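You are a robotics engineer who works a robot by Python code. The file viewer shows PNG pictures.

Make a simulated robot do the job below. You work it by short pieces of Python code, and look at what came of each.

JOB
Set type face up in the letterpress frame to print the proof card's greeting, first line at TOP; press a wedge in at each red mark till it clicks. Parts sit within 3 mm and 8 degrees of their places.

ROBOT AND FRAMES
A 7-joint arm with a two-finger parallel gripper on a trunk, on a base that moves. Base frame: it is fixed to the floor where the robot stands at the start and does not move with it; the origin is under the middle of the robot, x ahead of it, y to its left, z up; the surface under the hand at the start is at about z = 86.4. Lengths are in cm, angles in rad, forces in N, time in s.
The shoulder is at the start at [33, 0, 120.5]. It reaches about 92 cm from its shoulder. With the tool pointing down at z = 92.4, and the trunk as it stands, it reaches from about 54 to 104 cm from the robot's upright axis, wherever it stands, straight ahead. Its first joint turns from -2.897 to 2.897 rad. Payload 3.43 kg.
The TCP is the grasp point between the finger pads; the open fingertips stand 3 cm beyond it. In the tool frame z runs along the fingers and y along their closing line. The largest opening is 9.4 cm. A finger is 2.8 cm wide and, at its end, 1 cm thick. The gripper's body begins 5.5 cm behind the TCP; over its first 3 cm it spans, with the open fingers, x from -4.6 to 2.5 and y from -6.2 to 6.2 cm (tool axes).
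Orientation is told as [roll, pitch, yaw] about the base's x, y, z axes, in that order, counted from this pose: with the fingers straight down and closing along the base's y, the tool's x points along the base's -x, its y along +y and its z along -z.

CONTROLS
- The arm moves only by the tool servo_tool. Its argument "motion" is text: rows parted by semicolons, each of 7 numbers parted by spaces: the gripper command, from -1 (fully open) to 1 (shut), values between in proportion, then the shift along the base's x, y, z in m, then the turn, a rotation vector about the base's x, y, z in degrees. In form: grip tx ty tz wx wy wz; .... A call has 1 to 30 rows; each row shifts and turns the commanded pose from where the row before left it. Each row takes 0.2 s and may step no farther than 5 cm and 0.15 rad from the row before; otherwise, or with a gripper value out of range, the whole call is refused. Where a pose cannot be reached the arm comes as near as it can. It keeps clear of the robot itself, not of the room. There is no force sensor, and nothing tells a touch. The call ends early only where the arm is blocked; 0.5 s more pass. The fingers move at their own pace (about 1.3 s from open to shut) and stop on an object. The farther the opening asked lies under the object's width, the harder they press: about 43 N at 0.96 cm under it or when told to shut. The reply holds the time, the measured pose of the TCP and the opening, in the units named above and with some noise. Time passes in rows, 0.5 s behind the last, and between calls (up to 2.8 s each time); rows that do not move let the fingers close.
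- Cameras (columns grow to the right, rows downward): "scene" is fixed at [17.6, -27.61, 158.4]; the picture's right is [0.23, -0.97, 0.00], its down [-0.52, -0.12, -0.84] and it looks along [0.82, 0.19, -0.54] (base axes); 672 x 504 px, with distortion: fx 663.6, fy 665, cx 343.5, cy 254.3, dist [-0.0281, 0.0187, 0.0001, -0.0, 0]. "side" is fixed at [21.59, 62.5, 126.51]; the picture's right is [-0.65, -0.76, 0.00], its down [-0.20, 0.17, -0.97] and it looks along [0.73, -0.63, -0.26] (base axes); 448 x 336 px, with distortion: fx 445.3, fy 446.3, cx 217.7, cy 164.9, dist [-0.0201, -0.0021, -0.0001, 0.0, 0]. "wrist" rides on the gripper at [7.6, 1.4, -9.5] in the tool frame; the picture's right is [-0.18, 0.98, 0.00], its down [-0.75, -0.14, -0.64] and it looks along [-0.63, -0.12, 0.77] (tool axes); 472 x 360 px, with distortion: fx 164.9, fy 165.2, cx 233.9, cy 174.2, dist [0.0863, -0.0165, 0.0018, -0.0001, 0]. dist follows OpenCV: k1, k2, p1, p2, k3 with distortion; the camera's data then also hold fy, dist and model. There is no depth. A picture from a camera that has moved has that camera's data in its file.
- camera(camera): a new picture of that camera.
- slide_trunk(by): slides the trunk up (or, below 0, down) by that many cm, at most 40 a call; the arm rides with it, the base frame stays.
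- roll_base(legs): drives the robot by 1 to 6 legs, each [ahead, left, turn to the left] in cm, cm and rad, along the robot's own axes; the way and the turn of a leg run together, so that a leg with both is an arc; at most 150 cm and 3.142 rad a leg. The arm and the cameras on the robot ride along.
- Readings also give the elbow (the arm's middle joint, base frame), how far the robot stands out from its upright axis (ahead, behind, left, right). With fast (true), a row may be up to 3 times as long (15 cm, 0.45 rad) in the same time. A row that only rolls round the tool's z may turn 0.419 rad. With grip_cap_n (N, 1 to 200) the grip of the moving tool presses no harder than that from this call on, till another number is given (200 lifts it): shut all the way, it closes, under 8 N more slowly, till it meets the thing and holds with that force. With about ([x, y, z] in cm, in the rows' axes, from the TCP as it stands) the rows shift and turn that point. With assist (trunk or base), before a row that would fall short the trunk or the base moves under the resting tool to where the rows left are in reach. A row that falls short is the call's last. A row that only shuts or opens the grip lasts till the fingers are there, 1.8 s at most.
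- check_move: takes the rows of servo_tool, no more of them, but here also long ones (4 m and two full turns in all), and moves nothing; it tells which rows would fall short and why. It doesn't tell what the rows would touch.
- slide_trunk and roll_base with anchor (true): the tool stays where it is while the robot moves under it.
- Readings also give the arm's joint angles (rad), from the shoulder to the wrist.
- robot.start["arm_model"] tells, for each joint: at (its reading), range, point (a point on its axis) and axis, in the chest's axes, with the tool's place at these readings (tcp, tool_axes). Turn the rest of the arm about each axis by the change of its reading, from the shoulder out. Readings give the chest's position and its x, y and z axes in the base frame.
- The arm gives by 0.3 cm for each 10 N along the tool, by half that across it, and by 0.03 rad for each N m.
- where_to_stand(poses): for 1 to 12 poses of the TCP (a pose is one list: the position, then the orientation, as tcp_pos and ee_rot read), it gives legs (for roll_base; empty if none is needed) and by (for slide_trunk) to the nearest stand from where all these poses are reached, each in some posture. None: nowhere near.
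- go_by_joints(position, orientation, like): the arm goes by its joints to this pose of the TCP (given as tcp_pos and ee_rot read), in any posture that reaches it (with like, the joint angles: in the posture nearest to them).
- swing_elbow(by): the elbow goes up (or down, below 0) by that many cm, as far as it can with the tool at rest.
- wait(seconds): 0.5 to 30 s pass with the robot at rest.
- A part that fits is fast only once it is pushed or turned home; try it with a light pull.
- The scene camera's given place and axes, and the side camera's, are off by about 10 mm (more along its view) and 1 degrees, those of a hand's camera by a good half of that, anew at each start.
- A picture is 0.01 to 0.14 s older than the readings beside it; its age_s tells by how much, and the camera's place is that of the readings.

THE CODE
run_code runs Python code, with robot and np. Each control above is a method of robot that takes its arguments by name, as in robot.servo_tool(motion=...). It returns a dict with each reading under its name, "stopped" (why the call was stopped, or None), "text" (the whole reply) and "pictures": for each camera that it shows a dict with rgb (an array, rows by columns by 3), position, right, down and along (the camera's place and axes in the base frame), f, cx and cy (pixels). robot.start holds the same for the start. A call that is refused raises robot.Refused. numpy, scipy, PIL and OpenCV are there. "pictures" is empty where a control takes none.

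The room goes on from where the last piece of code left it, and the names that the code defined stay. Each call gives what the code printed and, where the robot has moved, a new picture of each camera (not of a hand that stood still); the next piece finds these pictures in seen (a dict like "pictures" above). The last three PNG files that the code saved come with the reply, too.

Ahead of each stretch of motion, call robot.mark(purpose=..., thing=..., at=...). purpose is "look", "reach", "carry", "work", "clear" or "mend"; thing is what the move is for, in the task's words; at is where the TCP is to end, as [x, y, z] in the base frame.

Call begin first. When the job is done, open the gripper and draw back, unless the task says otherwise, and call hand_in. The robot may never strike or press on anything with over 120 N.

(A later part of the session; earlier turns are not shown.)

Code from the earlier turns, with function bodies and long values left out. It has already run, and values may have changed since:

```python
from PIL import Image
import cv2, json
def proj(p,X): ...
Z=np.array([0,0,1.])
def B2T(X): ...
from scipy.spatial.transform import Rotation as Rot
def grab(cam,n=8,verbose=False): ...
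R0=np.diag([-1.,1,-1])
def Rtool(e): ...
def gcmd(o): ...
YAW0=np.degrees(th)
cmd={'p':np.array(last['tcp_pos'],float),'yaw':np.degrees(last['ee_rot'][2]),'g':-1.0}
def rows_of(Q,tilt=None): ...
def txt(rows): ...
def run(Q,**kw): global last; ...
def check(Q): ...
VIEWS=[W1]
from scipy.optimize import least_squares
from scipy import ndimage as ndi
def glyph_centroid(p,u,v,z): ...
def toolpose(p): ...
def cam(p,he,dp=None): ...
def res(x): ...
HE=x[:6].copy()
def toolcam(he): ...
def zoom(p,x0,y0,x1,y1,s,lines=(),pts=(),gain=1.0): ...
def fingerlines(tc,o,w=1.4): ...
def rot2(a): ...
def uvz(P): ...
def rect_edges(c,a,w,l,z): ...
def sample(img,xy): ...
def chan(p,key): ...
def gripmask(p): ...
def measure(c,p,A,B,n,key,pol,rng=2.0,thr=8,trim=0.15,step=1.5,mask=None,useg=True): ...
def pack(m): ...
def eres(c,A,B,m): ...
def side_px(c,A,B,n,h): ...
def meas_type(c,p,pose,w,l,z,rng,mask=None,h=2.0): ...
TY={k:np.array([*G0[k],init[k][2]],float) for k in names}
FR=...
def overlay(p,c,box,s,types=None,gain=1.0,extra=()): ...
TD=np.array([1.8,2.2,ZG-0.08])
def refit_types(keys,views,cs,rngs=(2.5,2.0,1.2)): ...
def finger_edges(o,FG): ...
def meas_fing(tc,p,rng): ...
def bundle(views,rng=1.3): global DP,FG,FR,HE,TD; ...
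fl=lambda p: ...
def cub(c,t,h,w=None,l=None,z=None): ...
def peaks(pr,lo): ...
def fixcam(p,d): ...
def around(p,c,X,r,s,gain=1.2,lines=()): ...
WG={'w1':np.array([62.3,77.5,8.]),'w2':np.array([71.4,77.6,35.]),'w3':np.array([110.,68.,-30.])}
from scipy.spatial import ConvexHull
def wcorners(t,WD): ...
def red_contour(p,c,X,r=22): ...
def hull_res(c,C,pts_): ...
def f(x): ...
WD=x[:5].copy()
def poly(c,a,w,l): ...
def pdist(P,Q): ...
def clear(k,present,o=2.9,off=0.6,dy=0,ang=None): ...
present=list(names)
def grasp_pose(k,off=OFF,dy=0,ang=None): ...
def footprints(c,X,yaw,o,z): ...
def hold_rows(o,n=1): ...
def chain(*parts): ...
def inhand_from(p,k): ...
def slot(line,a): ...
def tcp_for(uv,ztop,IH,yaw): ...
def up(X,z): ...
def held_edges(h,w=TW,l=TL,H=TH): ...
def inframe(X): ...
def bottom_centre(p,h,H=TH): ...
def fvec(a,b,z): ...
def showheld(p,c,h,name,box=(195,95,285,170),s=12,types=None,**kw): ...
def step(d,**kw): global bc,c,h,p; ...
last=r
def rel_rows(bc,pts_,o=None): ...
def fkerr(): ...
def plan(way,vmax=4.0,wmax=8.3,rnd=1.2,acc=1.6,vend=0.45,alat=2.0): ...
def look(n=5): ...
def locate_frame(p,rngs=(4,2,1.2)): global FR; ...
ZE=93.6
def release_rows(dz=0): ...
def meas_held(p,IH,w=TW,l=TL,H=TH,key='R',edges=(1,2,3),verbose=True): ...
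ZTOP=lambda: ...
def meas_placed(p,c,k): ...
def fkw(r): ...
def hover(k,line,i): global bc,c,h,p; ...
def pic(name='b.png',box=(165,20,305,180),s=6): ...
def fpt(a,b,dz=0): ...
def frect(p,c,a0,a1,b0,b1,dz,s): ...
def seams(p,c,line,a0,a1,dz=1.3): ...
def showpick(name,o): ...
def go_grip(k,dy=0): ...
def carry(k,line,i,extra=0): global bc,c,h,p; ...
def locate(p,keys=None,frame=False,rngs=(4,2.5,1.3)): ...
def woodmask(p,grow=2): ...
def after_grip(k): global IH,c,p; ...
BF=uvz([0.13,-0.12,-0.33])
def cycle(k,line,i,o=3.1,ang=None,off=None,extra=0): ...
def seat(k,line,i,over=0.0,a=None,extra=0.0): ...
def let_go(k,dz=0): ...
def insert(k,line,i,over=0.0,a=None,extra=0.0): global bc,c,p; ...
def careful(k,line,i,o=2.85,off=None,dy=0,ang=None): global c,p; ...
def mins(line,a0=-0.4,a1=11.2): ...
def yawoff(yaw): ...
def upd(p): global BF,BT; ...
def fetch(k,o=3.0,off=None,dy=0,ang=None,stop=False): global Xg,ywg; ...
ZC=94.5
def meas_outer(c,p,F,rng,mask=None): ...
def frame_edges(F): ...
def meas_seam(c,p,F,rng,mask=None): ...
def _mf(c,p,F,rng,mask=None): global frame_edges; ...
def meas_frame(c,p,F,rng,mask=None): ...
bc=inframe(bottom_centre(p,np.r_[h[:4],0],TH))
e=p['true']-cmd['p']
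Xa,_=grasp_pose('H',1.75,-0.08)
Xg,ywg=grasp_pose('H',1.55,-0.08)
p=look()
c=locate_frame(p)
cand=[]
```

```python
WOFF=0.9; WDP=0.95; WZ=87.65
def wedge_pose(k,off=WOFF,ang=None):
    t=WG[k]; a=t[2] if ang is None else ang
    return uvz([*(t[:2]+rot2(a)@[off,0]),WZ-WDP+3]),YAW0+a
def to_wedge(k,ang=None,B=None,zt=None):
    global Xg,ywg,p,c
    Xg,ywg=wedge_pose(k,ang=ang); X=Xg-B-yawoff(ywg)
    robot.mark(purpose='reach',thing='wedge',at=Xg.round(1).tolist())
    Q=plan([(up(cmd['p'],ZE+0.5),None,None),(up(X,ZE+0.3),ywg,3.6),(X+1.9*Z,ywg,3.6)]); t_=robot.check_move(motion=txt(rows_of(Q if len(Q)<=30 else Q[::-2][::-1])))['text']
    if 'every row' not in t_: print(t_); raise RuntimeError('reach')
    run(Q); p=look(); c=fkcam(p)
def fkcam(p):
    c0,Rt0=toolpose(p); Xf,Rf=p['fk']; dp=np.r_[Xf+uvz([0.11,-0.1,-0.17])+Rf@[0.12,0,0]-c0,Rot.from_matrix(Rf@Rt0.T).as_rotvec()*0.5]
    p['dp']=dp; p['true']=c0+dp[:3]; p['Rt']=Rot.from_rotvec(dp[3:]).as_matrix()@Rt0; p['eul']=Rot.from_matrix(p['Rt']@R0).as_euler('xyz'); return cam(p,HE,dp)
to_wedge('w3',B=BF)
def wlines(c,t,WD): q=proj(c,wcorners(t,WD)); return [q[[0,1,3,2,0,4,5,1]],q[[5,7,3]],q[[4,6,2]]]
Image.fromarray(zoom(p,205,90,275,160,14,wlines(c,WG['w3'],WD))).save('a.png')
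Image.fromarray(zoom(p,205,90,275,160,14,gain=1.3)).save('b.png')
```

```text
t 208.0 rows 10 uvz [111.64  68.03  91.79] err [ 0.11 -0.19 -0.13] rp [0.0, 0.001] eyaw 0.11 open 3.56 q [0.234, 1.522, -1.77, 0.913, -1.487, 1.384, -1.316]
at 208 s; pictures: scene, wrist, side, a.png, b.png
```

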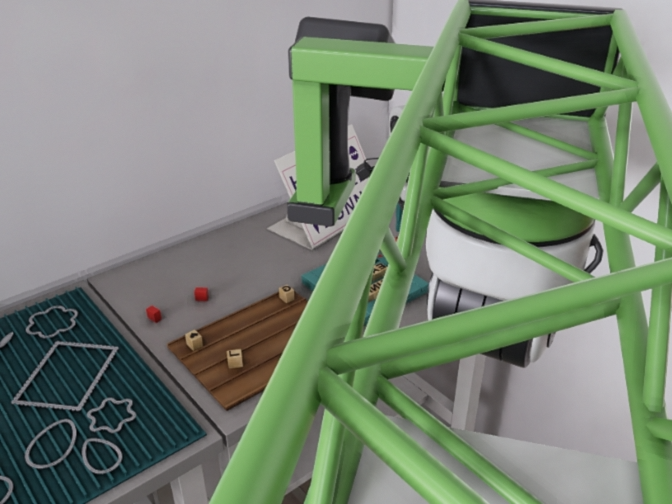

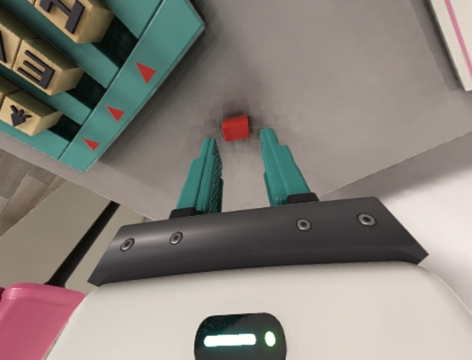

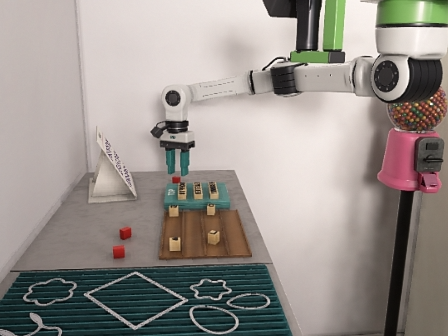

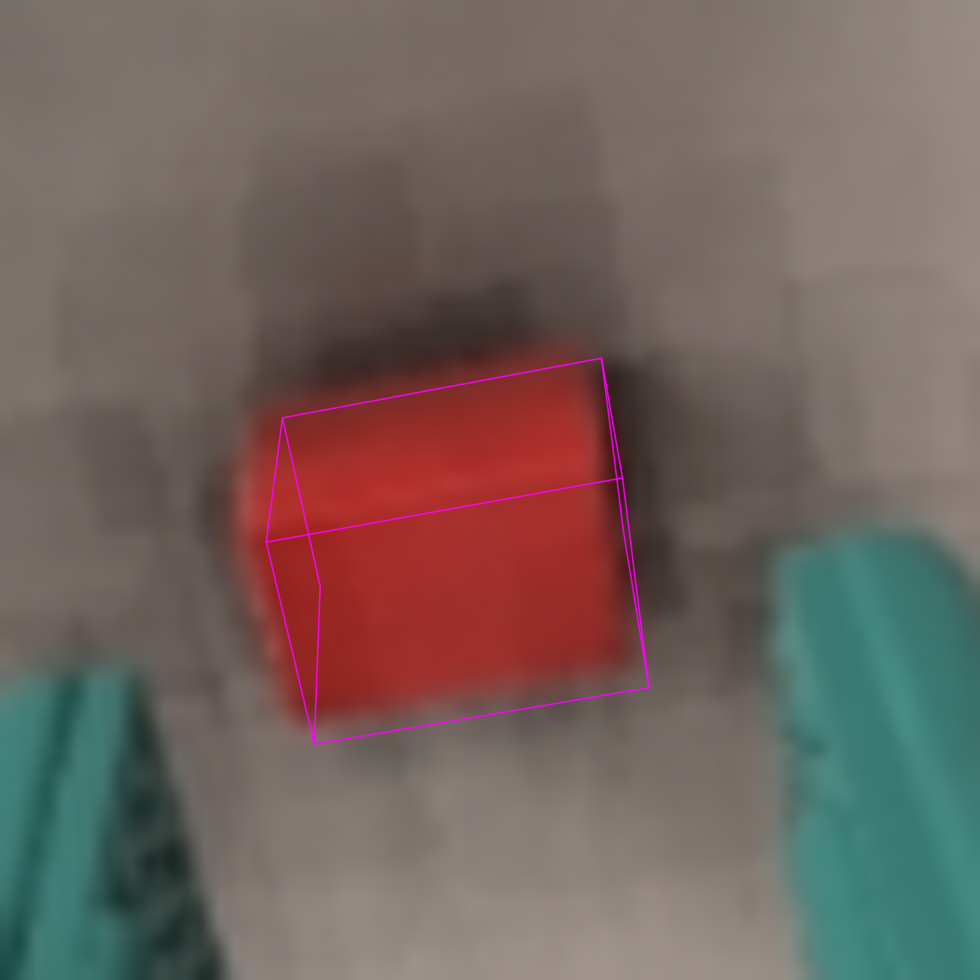

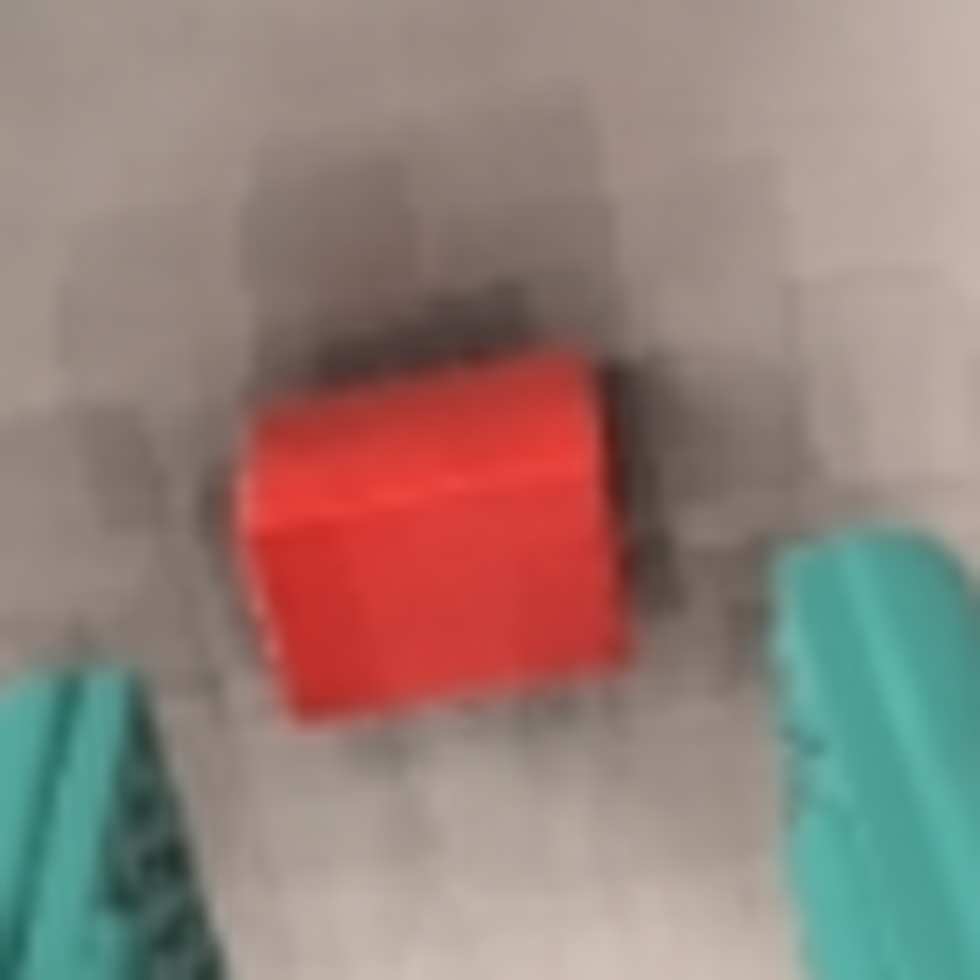

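```python
def wedge_pts(p,c,t,WD,rng=2.5):
    C=wcorners(t,WD); q=proj(c,C); hv=ConvexHull(q).vertices; cen=C.mean(0); out=[]
    for i,j in zip(hv,np.roll(hv,-1)):
        A,B=C[i],C[j]; d=(B-A)/np.linalg.norm(B-A); n=np.cross(d,(A+B)/2-c['position']); n/=np.linalg.norm(n); n*=np.sign(n@((A+B)/2-cen))
        m=measure(c,p,A,B,n,'RG',-1,rng,thr=12,trim=0.2,step=1.0)
        if m: out+=[a[1] for a in m]
    return np.array(out).reshape(-1,2)
def hres(c,C,pts_):
    q=proj(c,C); hv=ConvexHull(q).vertices; P=[]
    for i,j in zip(hv,np.roll(hv,-1)): P.append(proj(c,np.linspace(C[i],C[j],6))[:-1])
    P=np.vstack(P); E=np.roll(P,-1,0)-P; N=np.c_[E[:,1],-E[:,0]]/np.linalg.norm(E,axis=1)[:,None]
    D=pts_[:,None]-P[None]; t=np.clip((D*E).sum(2)/(E*E).sum(1),0,1); j=np.linalg.norm(D-t[...,None]*E,axis=2).argmin(1)
    return (D[np.arange(len(pts_)),j]*N[j]).sum(1)
obs=[]
for pp in VIEWS:
    if 'dp' not in pp: continue
    cc=cam(pp,HE,pp['dp'])
    for k in WG:
        C=wcorners(WG[k],WD); d=C.mean(0)-cc['position']
        if d@cc['along']<0.55*np.linalg.norm(d) or np.linalg.norm(d)>24: continue
        if len(wedge_pts(pp,cc,WG[k],WD,3))>45: obs.append((k,pp,cc))
print([(k,B2T(cc['position']).round(0)) for k,pp,cc in obs])
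ks=list(WG); sh=np.zeros((len(obs),3))
for rng in(3.5,2,1.5):
    def shifted(cc,s_): q=dict(cc); q['position']=cc['position']+s_; return q
    P_=[wedge_pts(pp,shifted(cc,s_),WG[k],WD,rng) for (k,pp,cc),s_ in zip(obs,sh)]
    x0=np.r_[WD,np.ravel([WG[k] for k in ks]),sh.ravel()]
    def f(x):
        s_=x[14:].reshape(-1,3); out=[(hres(shifted(cc,s_[i]),wcorners(x[5+3*ks.index(k):8+3*ks.index(k)],x[:5]),P_[i])-0.1)/.4 for i,(k,pp,cc) in enumerate(obs)]
        return np.concatenate(out+[s_.ravel()/.06,(x-x0)[:14]*.2])
    s=least_squares(f,x0,loss='soft_l1'); x=s.x; WD=x[:5].copy(); sh=x[14:].reshape(-1,3)
    for i,k in enumerate(ks): WG[k]=x[5+3*i:8+3*i].copy()
    print(WD.round(2),{k:WG[k].round(2).tolist() for k in ks},np.median(abs(s.fun)))
print(sh.round(2))
tl=[around(pp,cc,uvz([*WG[k][:2],86.6]),40,4,lines=wlines(shifted(cc,s_),WG[k],WD)) for (k,pp,cc),s_ in zip(obs,sh)]
tl=tl[-12:]; tl+=[tl[0]*0]*(-len(tl)%4); Image.fromarray(np.vstack([np.hstack(tl[i:i+4]) for i in range(0,len(tl),4)])).save('a.png')
```

```text
[('w2', array([ 68.,  70., 100.])), ('w2', array([ 65.,  63., 100.])), ('w1', array([ 60.,  69., 100.])), ('w2', array([ 60.,  69., 100.])), ('w2', array([ 78.,  69., 101.])), ('w2', array([ 77.,  69., 100.])), ('w1', array([ 61.,  62., 100.])), ('w3', array([106.,  72., 101.]))]
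[ 1.35  1.21  2.18 87.78 85.76] {'w1': [62.02, 78.54, 13.11], 'w2': [71.31, 78.52, 48.33], 'w3': [110.75, 68.48, -29.19]} 0.21337870444489482
[ 1.35  1.21  2.19 87.78 85.76] {'w1': [62.03, 78.54, 13.15], 'w2': [71.3, 78.51, 48.46], 'w3': [110.76, 68.47, -28.91]} 0.22818576043916128
[ 1.35  1.21  2.19 87.79 85.76] {'w1': [62.03, 78.54, 13.07], 'w2': [71.3, 78.51, 48.46], 'w3': [110.76, 68.48, -28.88]} 0.222141501968637
[[-0.03 -0.07  0.03]
 [ 0.03 -0.02  0.02]
 [-0.01  0.   -0.08]
 [-0.08 -0.01  0.05]
 [ 0.01  0.04 -0.06]
 [ 0.04  0.07 -0.03]
 [ 0.01 -0.   -0.02]
 [ 0.   -0.    0.13]]
at 208 s; pictures: a.png
```

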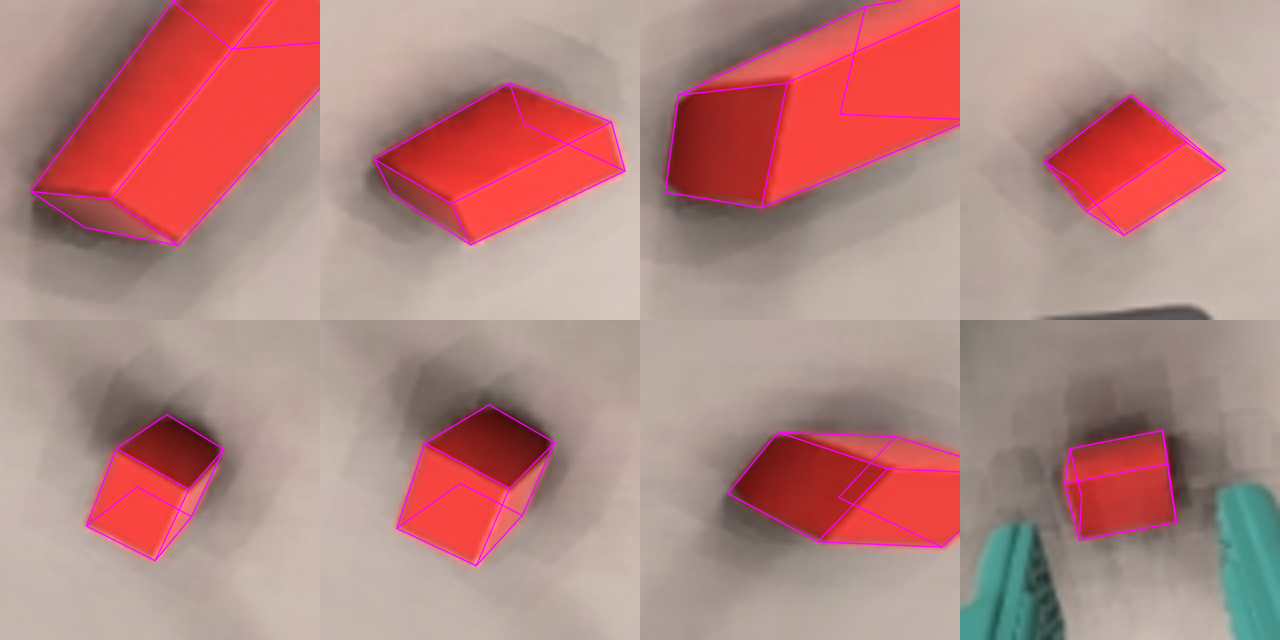

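```python
WZ=WD[3]; WDP=0.85; WH=WD[3]-WD[4]; GRIPW=1.2
def grip_wedge(k,true,ang=None):
    global Xg,ywg,p,c,WH_
    Xg,ywg=wedge_pose(k,ang=ang); X=Xg-(true-cmd['p'])
    run(chain(lambda:plan([(X+0.9*Z,ywg,3.3),(X,ywg,3.2)],acc=1.0,rnd=0.5),lambda:hold_rows(GRIPW)))
    p=look(); c=fkcam(p); Xt=p['true']+(true-true_fk); v=p['Rt'].T@(uvz([*WG[k][:2],WZ])-Xt); print(' in hand',v.round(2),'open',last['opening']); return np.array([v[0],0,v[2]])
true_fk=p['true'].copy(); IH=grip_wedge('w3',p['true']+sh[-1])
def wheld_corners(h):
    R=Rot.from_euler('zy',[h[3],h[4]],degrees=True).as_matrix()
    return np.array([h[:3]+R@[a*w/2,b*WD[2]/2,z] for w,z in((WD[0],0),(WD[1],WH)) for a in(1,-1) for b in(-1,1)])
def meas_wheld(p,IH,bottom=True):
    tc=toolcam(HE); h0=np.r_[IH,0,0]; h=h0.copy()
    for rng in(2.5,1.3):
        C=wheld_corners(h); S=[(4,5,(0,0,1),0.15),(2,3,(-1,0,0),0.25),(0,4,(0,-1,0),0.2),(1,5,(0,1,0),0.2)][0 if bottom else 1:]; ms=[]
        for i,j,n,tr in S:
            m=measure(tc,p,C[i],C[j],np.array(n,float),'RG',-1,rng,thr=10,trim=tr,step=0.8,useg=False)
            if len(m)>=3: ms.append((i,j,pack(m)))
        def f(x):
            C=wheld_corners(x); return np.concatenate([(eres(tc,C[i],C[j],m)+.1)/.4 for i,j,m in ms]+[(x-h0)/[.15,.05,.05,.5,.3]])
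        s=least_squares(f,h,loss='soft_l1'); h=s.x
    C=wheld_corners(h); print(' wedge held',h.round(3),[(i,j,len(m[0]),round(float(np.median(eres(tc,C[i],C[j],m))),2)) for i,j,m in ms]); return h
def showw(name,box=(200,95,280,170),s=12):
    q=proj(toolcam(HE),wheld_corners(hw)); L=[q[[0,1,3,2,0,4,5,1]]]+[proj(c,np.linspace(A,B,12)) for A,B,n in frame_edges(FR)[:12] if False]+[proj(c,np.linspace(A,B,6)) for A,B,n in frame_edges(FR)[1:12:4]]
    Image.fromarray(zoom(p,*box,s,L,gain=1.2)).save(name)
hw=meas_wheld(p,IH); showw('a.png')
```

```text
t 209.5 rows 5 uvz [111.58  68.1   89.94] err [ 0.17 -0.07 -0.19] rp [-0.001, 0.003] eyaw 0.13 open 2.09 q [0.229, 1.494, -1.78, 0.897, -1.497, 1.361, -1.332]
 in hand [ 0.99 -0.01  2.07] open 2.09
 wedge held [ 1.033 -0.013  2.091  0.185 -1.123] [(4, 5, 23, 0.04), (2, 3, 18, -0.0), (0, 4, 8, -0.27), (1, 5, 8, -0.23)]
at 210 s; pictures: scene, wrist, side, a.png
```

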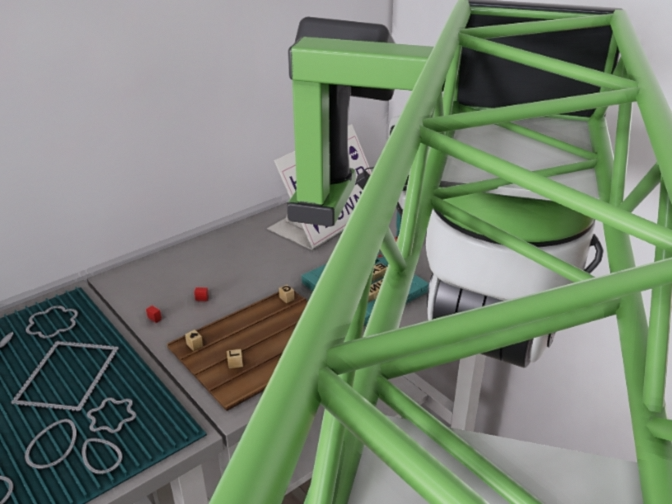

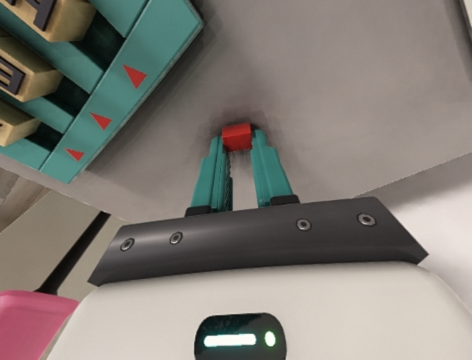

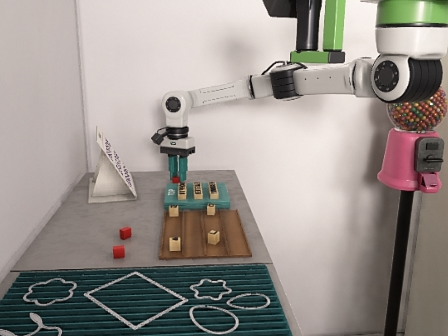

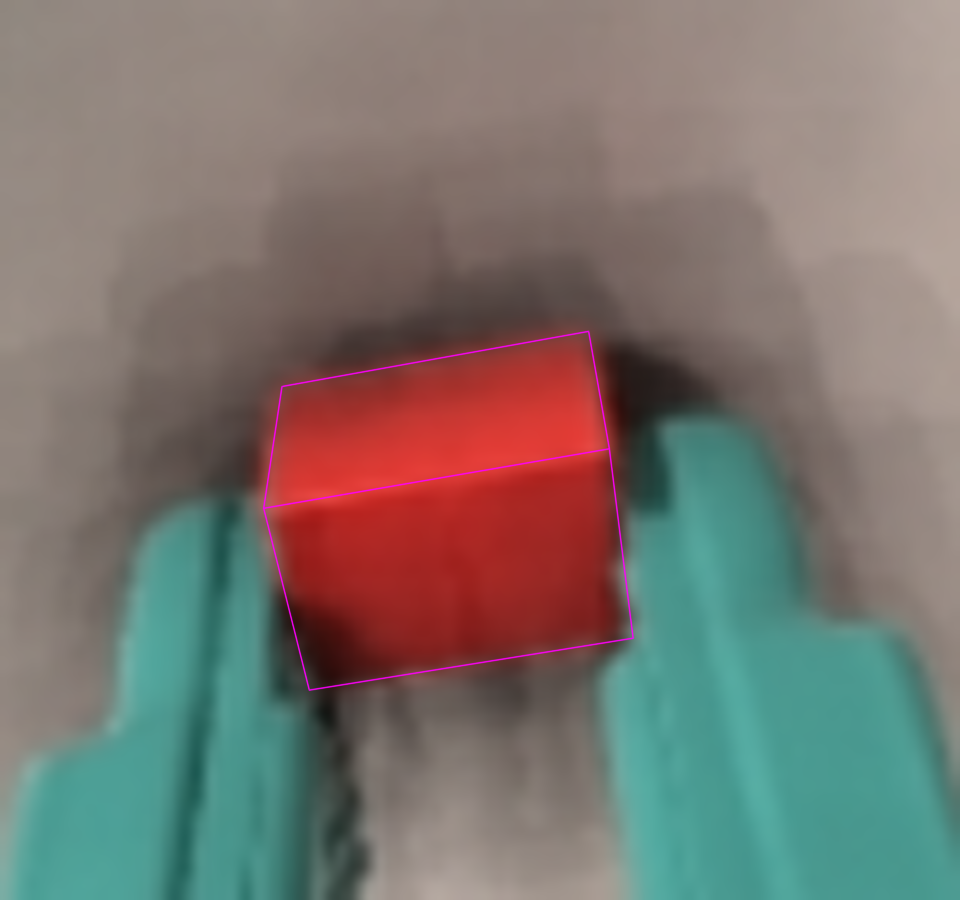

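```python
LASTK={1:'H',2:'E2',3:'carrot'}
def wbottom(p,hw): return inframe(p['true']+p['Rt']@(hw[:3]+[0,0,WH]))
def carry_wedge(line):
    global p,c,hw,bc
    yp=YAW0+FR[2]; I=np.r_[hw[0],0,hw[2]]
    Xh=tcp_for(slot(line,11.56+0.3),FR[3]+0.45+WH,I,yp)-BF
    robot.mark(purpose='carry',thing='wedge',at=tcp_for(slot(line,11.56),FR[3]+WH-0.8,I,yp).round(1).tolist())
    run(plan([(up(cmd['p'],ZC),None,None),(up(Xh,ZC+0.4),yp,None),(Xh,yp,None)]))
    p=look(); c=locate_frame(p); upd(p); hw=meas_wheld(p,I,bottom=False); bc=wbottom(p,hw); print(' bottom',(bc-[0,(2-line)*FR[6],0]).round(3),'last type',meas_placed(p,c,LASTK[line]),mins(line))
BF=uvz([0.18,-0.25,-0.28]); carry_wedge(1); showw('a.png'); pic()
```

```text
t 212.0 rows 11 uvz [102.9   66.64  92.32] err [ 0.06 -0.16 -0.19] rp [-0.007, 0.002] eyaw -0.19 open 2.09 q [0.279, 1.552, -1.775, 1.255, -1.524, 1.375, -1.536]
 frame [90.09 62.32  0.31] moved [-0.06  0.06 -0.01] n 177 med 0.11 edges [5, 9, 13, 14, 15] dz 0.01 true-cmd [ 0.05 -0.19 -0.38] rp [-0.0057  0.0016] yaw to frame -0.11
 wedge held [ 1.063 -0.003  2.027  0.123  0.034] [(2, 3, 18, -0.12), (0, 4, 9, -0.21), (1, 5, 8, -0.2)]
 bottom [11.745 -0.021  0.421] last type (array([ 9.79410538, -0.02897997,  0.18864309]), [(1, 14, -0.15), (2, 12, -0.13), (3, 12, -0.12)]) [5.33, 7.12, 8.91]
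at 212 s; pictures: scene, wrist, side, a.png, b.png
```

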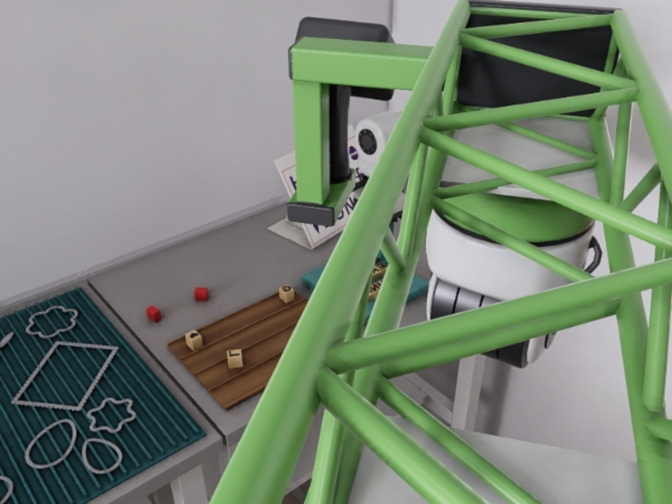

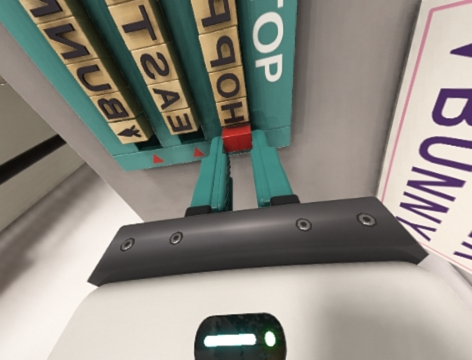

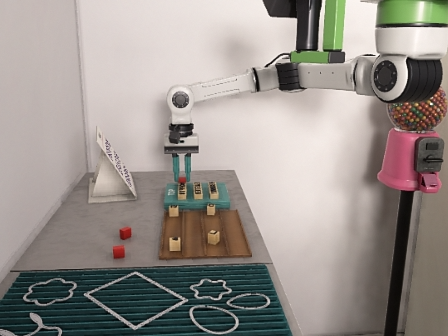

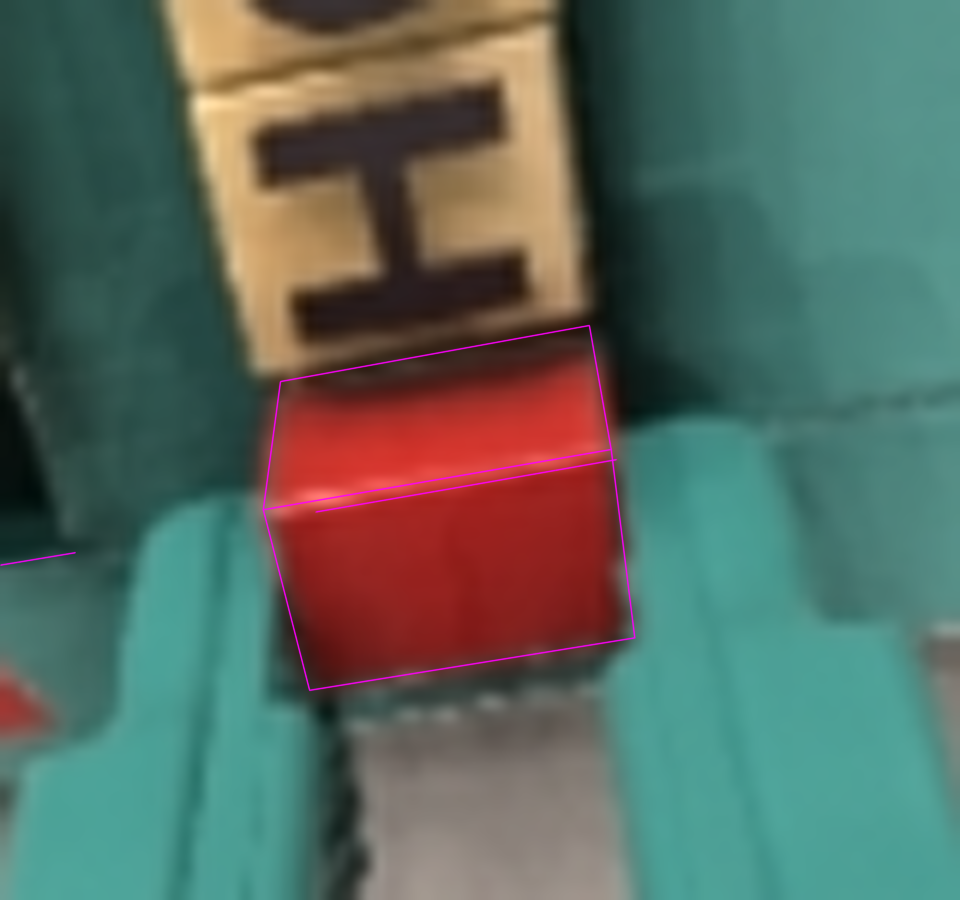

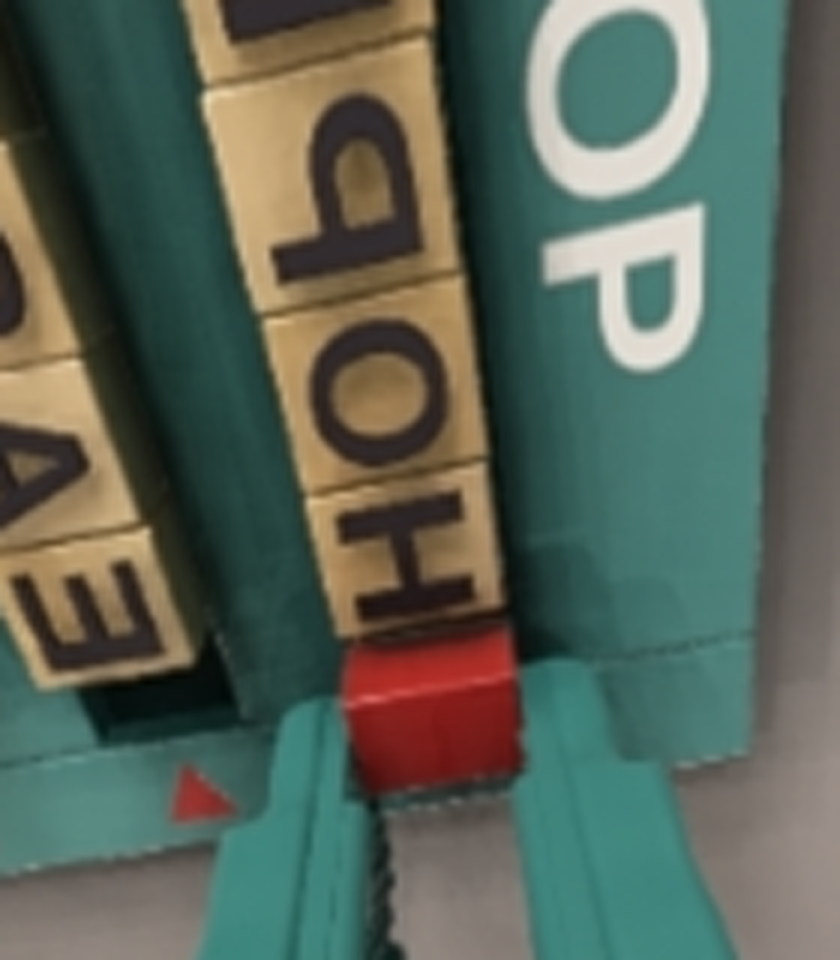

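```python
hw=np.r_[1.045,-0.005,2.07,0,0]; bc=wbottom(p,hw); print(bc)
def wlook(tag=''):
    global p,c,bc
    p=look(); c=locate_frame(p); bc=wbottom(p,hw); h2=meas_wheld(p,hw[:3],bottom=False); print(tag,'wedge bottom in frame',bc.round(3),'fk-cmd',fkerr().round(2))
def wedge_in(line,a=11.55,zend=-0.9):
    b=(2-line)*FR[6]; sg=1 if bc[1]>b else -1
    robot.mark(purpose='work',thing='wedge',at=(cmd['p']+fvec(*(np.array([a,b,-0.8])-bc))).round(1).tolist())
    run(rel_rows(bc,[(a,b+sg*0.10,0.1),(a,b+sg*0.03,-0.08),(a,b-sg*0.05,-0.2),(a,b-sg*0.11,-0.31),(a,b,-0.55),(a,b,-0.75),(a,b,zend)]))
print(fkerr().round(2)); wedge_in(1); wlook(); showw('a.png'); pic()
```

```text
[11.76316667  4.18423386  0.37715195]
[ 0.04 -0.07 -0.19]
t 213.7 rows 7 uvz [102.71  66.59  91.16] err [ 0.08 -0.22 -0.08] rp [0.0, 0.002] eyaw -0.08 open 2.09 q [0.279, 1.534, -1.784, 1.251, -1.536, 1.356, -1.536]
 frame [90.14 62.28  0.33] moved [ 0.05 -0.04  0.02] n 141 med 0.10 edges [5, 9, 13, 14, 15] dz 0.08 true-cmd [ 0.23 -0.23 -0.21] rp [0.0006 0.0032] yaw to frame -0.07
 wedge held [ 1.035e+00  3.000e-02  2.068e+00 -4.200e-02 -1.000e-03] [(2, 3, 18, -0.1), (1, 5, 8, -0.11)]
 wedge bottom in frame [11.676  4.227 -0.731] fk-cmd [ 0.22 -0.11 -0.1 ]
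at 214 s; pictures: scene, wrist, side, a.png, b.png
```

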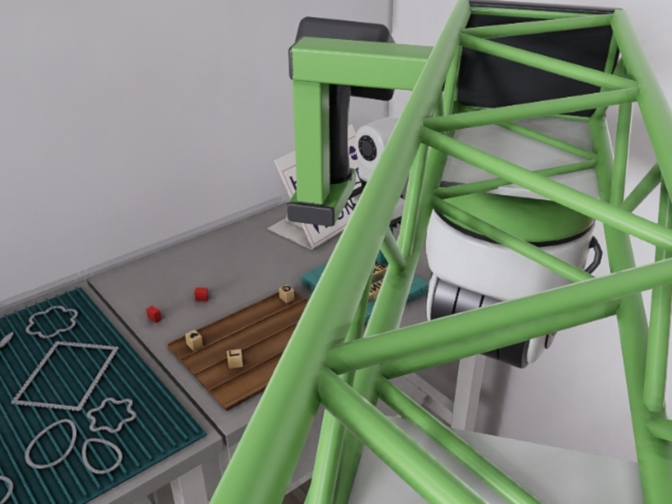

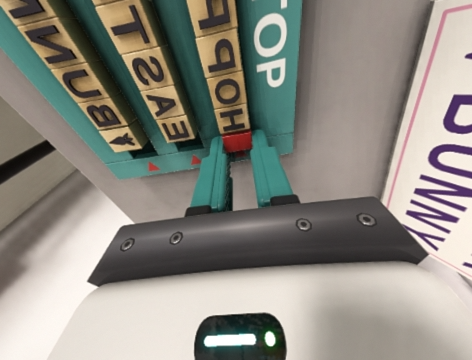

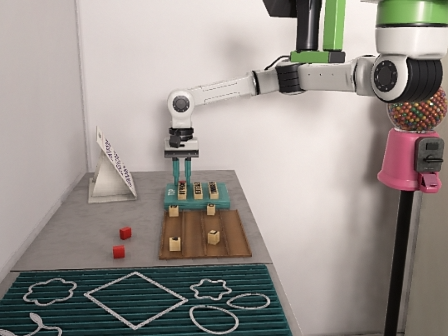

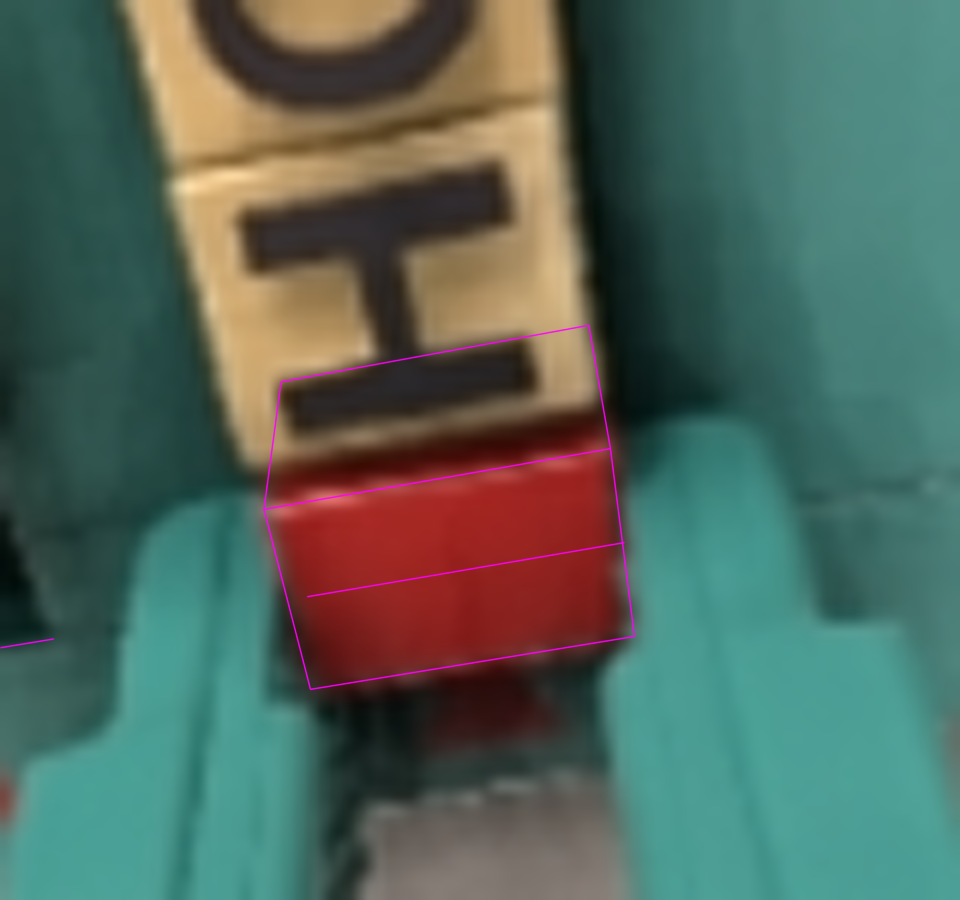

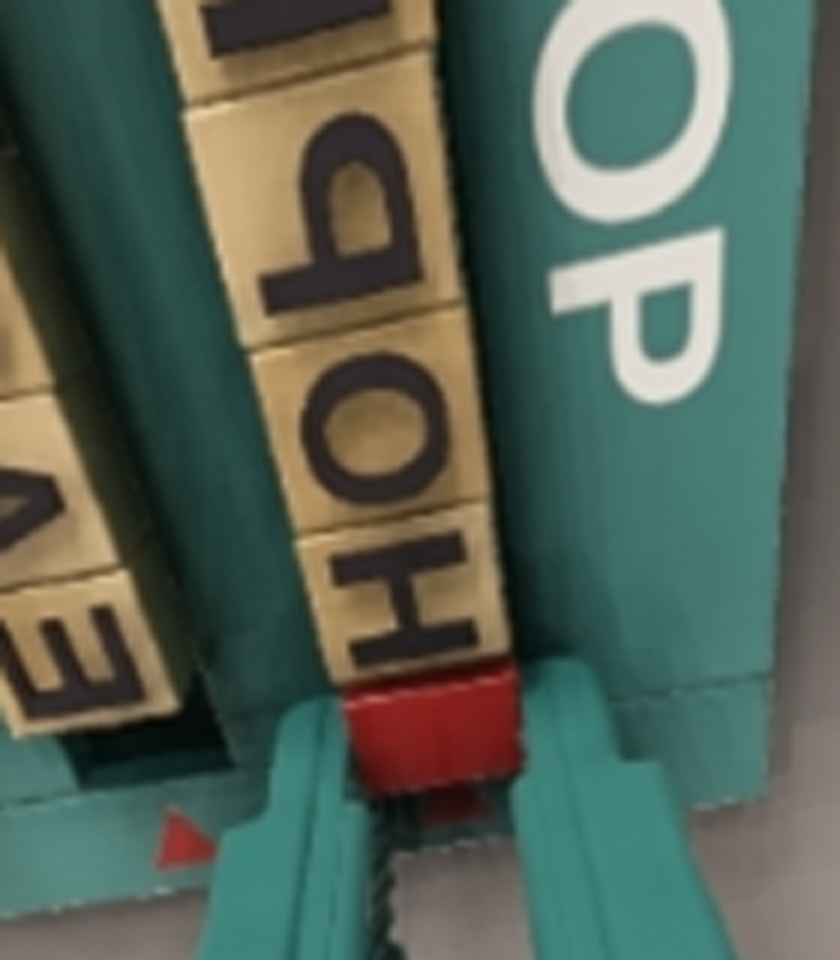

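```python
def zrows(dzs,da=0): return [list(cmd['p']+fvec(da*(i+1)/len(dzs),0,z))+[cmd['yaw'],cmd['g']] for i,z in enumerate(dzs)]
z_in=cmd['p'][2]
run(zrows([-0.2,-0.45,-0.65,-0.8],-0.04)); wlook('pressed'); showw('a.png'); print(last['text'])
```

```text
t 214.6 rows 4 uvz [102.75  66.52  91.13] err [ 0.16 -0.29  0.69] rp [0.0, -0.001] eyaw -0.02 open 2.09 q [0.276, 1.532, -1.785, 1.25, -1.538, 1.356, -1.534]
 frame [90.03 62.32  0.37] moved [-0.11  0.04  0.04] n 131 med 0.11 edges [5, 9, 13, 14, 15] dz 0.06 true-cmd [ 0.15 -0.19  0.49] rp [-0.0005  0.0015] yaw to frame -0.15
 wedge held [ 1.033e+00  3.300e-02  2.068e+00 -1.000e-02  1.000e-03] [(2, 3, 18, -0.13), (1, 5, 8, -0.12)]
pressed wedge bottom in frame [11.681  4.222 -0.833] fk-cmd [ 0.14 -0.07  0.62]
time: 214.6
tcp_pos: [122.12, -8.28, 91.13]
ee_rot: [0.0, -0.001, -0.637]
opening: 2.09
joint angles: [0.276, 1.532, -1.785, 1.25, -1.538, 1.356, -1.534]
elbow: [106.5, -36.05, 118.61]
joints allow a turn about the tool's z of: [4.538, -1.396]
trunk travel left (down, up): [-40.0, 21.0]
robot x, y, heading: [36.37, -28.8, -0.001]
stands out: [95.9, 45.0, 33.1, 33.8]
chest position: [69.55, -29.36, 120.67]
chest axes: [[1.0, -0.0049, 0.0002], [0.0049, 1.0, 0.0002], [-0.0002, -0.0002, 1.0]]
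at 215 s; pictures: scene, wrist, side, a.png
```

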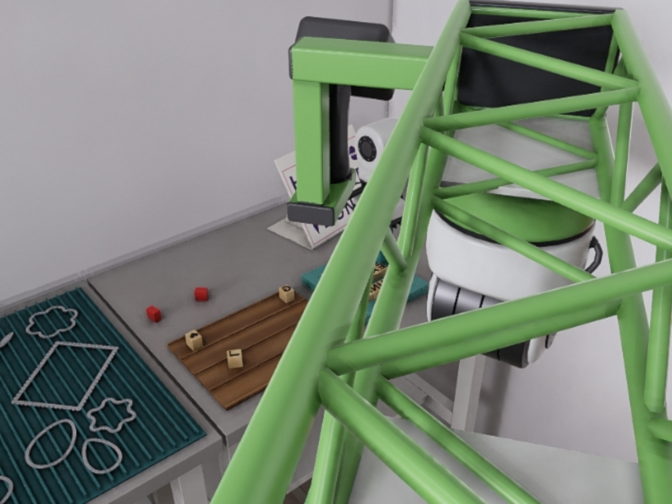

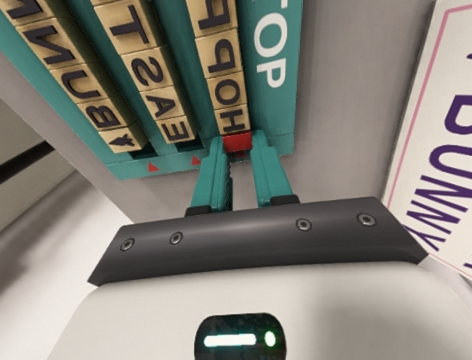

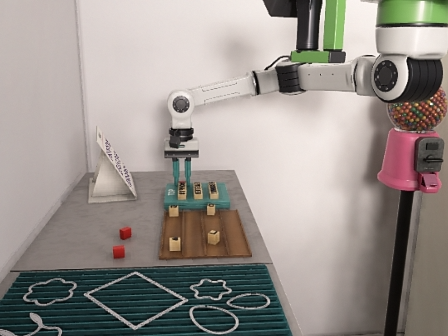

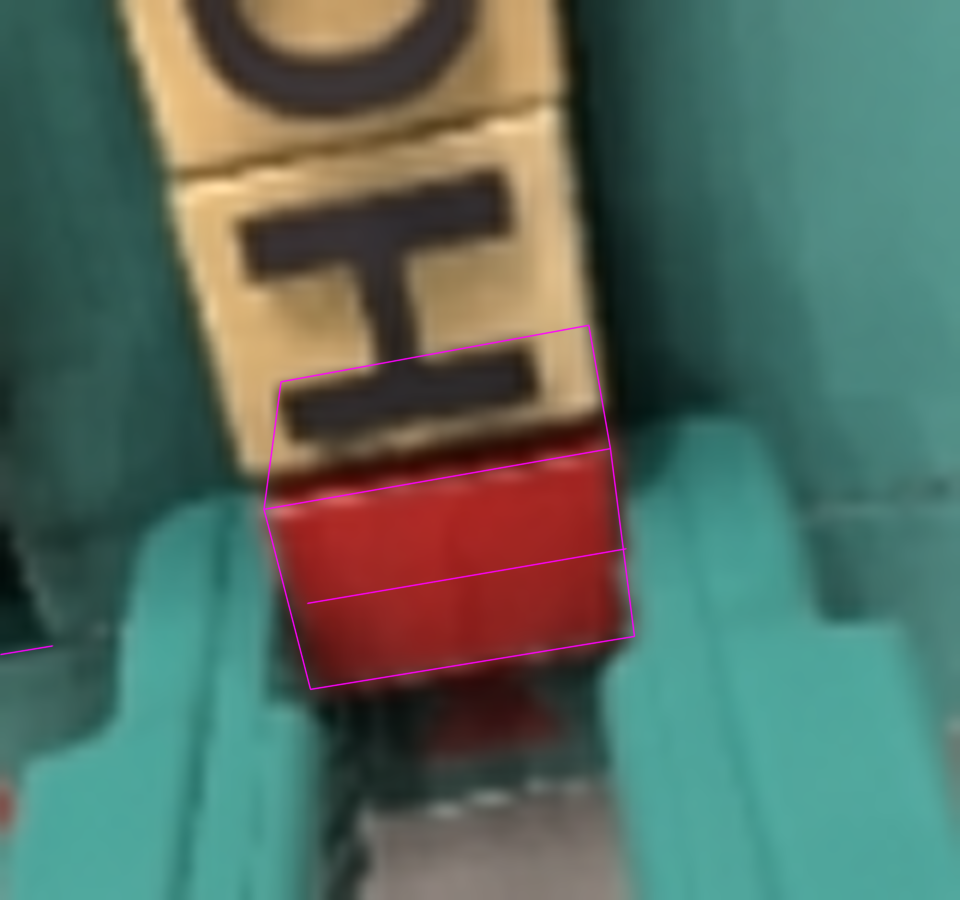

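```python
p_press=p
run(zrows([0.4,0.75,0.95,1.1])); wlook('pulled'); showw('a.png')
print('hand rose by (joints)',B2T(p['fk'][0]-p_press['fk'][0]).round(2))
Image.fromarray(np.hstack([zoom(q,90,60,310,200,3) for q in(p_press,p)])).save('b.png')
```

```text
t 215.8 rows 4 uvz [102.68  66.65  91.43] err [ 0.09 -0.17 -0.11] rp [-0.001, 0.0] eyaw -0.02 open 2.09 q [0.276, 1.541, -1.784, 1.255, -1.536, 1.361, -1.531]
 frame [90.16 62.32  0.28] moved [ 0.13  0.   -0.09] n 161 med 0.13 edges [5, 9, 13, 14, 15] dz 0.01 true-cmd [ 0.17 -0.19 -0.26] rp [-0.002  -0.0029] yaw to frame -0.02
 wedge held [ 1.037e+00  2.700e-02  2.069e+00 -6.600e-02  2.000e-03] [(2, 3, 18, -0.09), (1, 5, 8, -0.16)]
pulled wedge bottom in frame [11.581  4.224 -0.491] fk-cmd [ 0.16 -0.07 -0.08]
hand rose by (joints) [ 0.02 -0.01  0.4 ]
at 216 s; pictures: scene, wrist, side, a.png, b.png
```

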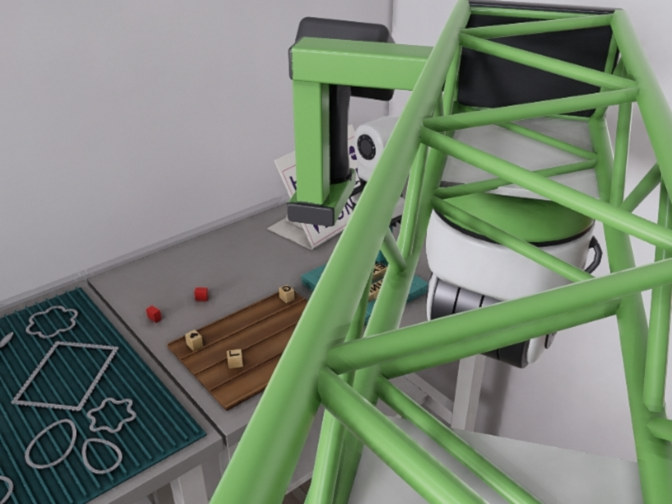

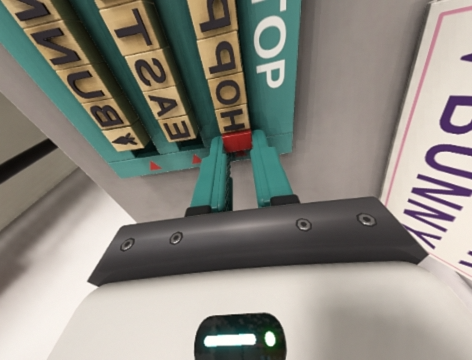

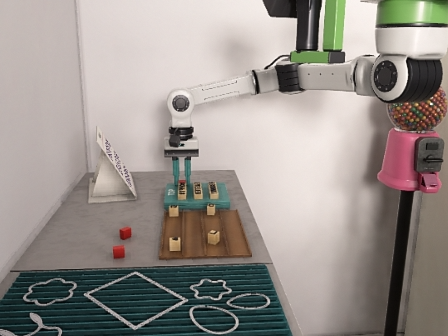

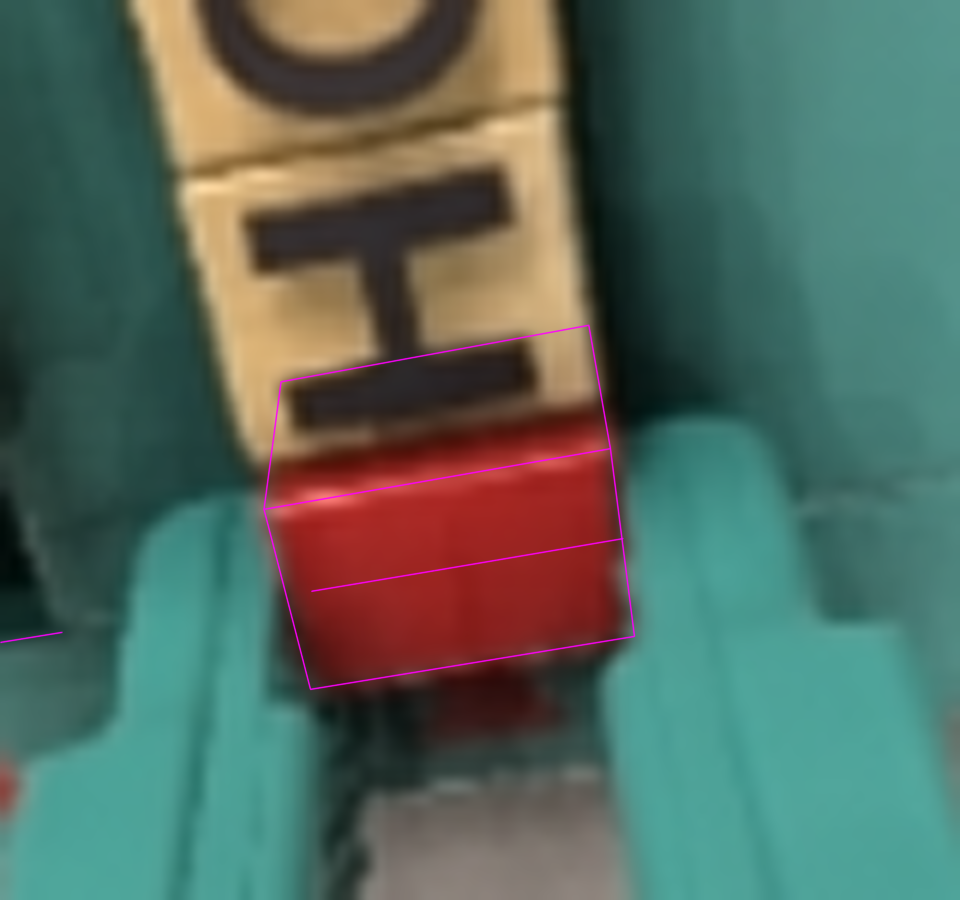

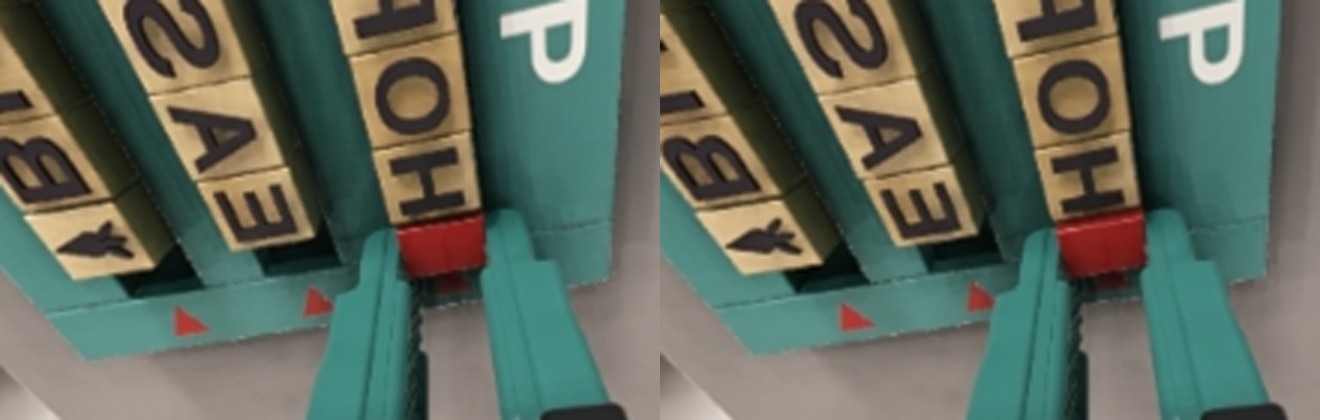

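```python
def relpose(pa,pb):
    """pose of the frame in pb relative to pa (as seen from the hand), by tracking letters; returns shift at the wedge and turn"""
    Fs=FR.copy(); FR[:3]=pa['FR'][:3]; ca=cam(pa,HE,pa['dp']); P=[]
    for l in(1,2,3):
        for i in range(6): P.append(fpt(0.89+1.78*i,(2-l)*FR[6],1.38))
    P+=[fpt(a,7.2,0) for a in(4.6,6.2,7.8)]+[fpt(13.4,b,0) for b in(-4.2,0,4.2)]+[fpt(14.3,8.7,0),fpt(14.3,-8.1,0)]
    P=np.array(P); q=proj(ca,P); gm=ndi.binary_dilation(gripmask(pa)|gripmask(pb),iterations=6)
    ok=[i for i in range(len(P)) if (P[i]-ca['position'])@ca['along']>4 and 10<q[i,0]<460 and 10<q[i,1]<200 and not gm[int(q[i,1]),int(q[i,0])]]
    g=lambda z: np.clip(z['avg'][...,0]*110/z['avg'][:190,:,0].mean(),0,255).astype(np.uint8)
    q2,st,er=cv2.calcOpticalFlowPyrLK(g(pa),g(pb),q[ok].astype(np.float32),None,winSize=(13,13),maxLevel=1,criteria=(3,60,1e-3)); P=P[ok]; W=pa['true']+pa['Rt']@hw[:3]
    f=lambda x: (proj(ca,(P-W)@Rot.from_rotvec(x[3:]).as_matrix().T+W+x[:3])-q2).ravel()
    s=least_squares(f,np.zeros(6),loss='soft_l1',f_scale=0.15); FR[:]=Fs
    print('n',len(ok),'frame moved against the hand',B2T(s.x[:3]).round(3),'turn (u,v,z)',B2T(s.x[3:]).round(4),'res %.2f'%np.median(abs(s.fun))); return s.x
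p_in,p_press,p_pull=VIEWS[-3:]
relpose(p_in,p_press); relpose(p_press,p_pull); relpose(p_in,p_pull)
for q in(p_in,p_press,p_pull): print(B2T(q['fk'][0]).round(3),Rot.from_matrix(q['fk'][1]@R0).as_euler('xyz').round(4))
Image.fromarray(np.hstack([zoom(q,212,118,262,165,8,gain=1.3) for q in(p_in,p_press,p_pull)])).save('b.png')
```

```text
n 17 frame moved against the hand [0.008 0.006 0.077] turn (u,v,z) [-0.0009  0.0037  0.001 ] res 0.05
n 17 frame moved against the hand [ 0.087 -0.003 -0.315] turn (u,v,z) [ 0.0034 -0.001  -0.0007] res 0.10
n 17 frame moved against the hand [ 0.091  0.001 -0.226] turn (u,v,z) [0.0036 0.0018 0.0004] res 0.10
[102.838  66.703  91.138] [ 0.0011  0.0024 -0.6383]
[102.723  66.748  91.062] [-4.000e-04  1.800e-03 -6.378e-01]
[102.741  66.741  91.458] [-0.0016 -0.0035 -0.6364]
at 216 s; pictures: b.png
```

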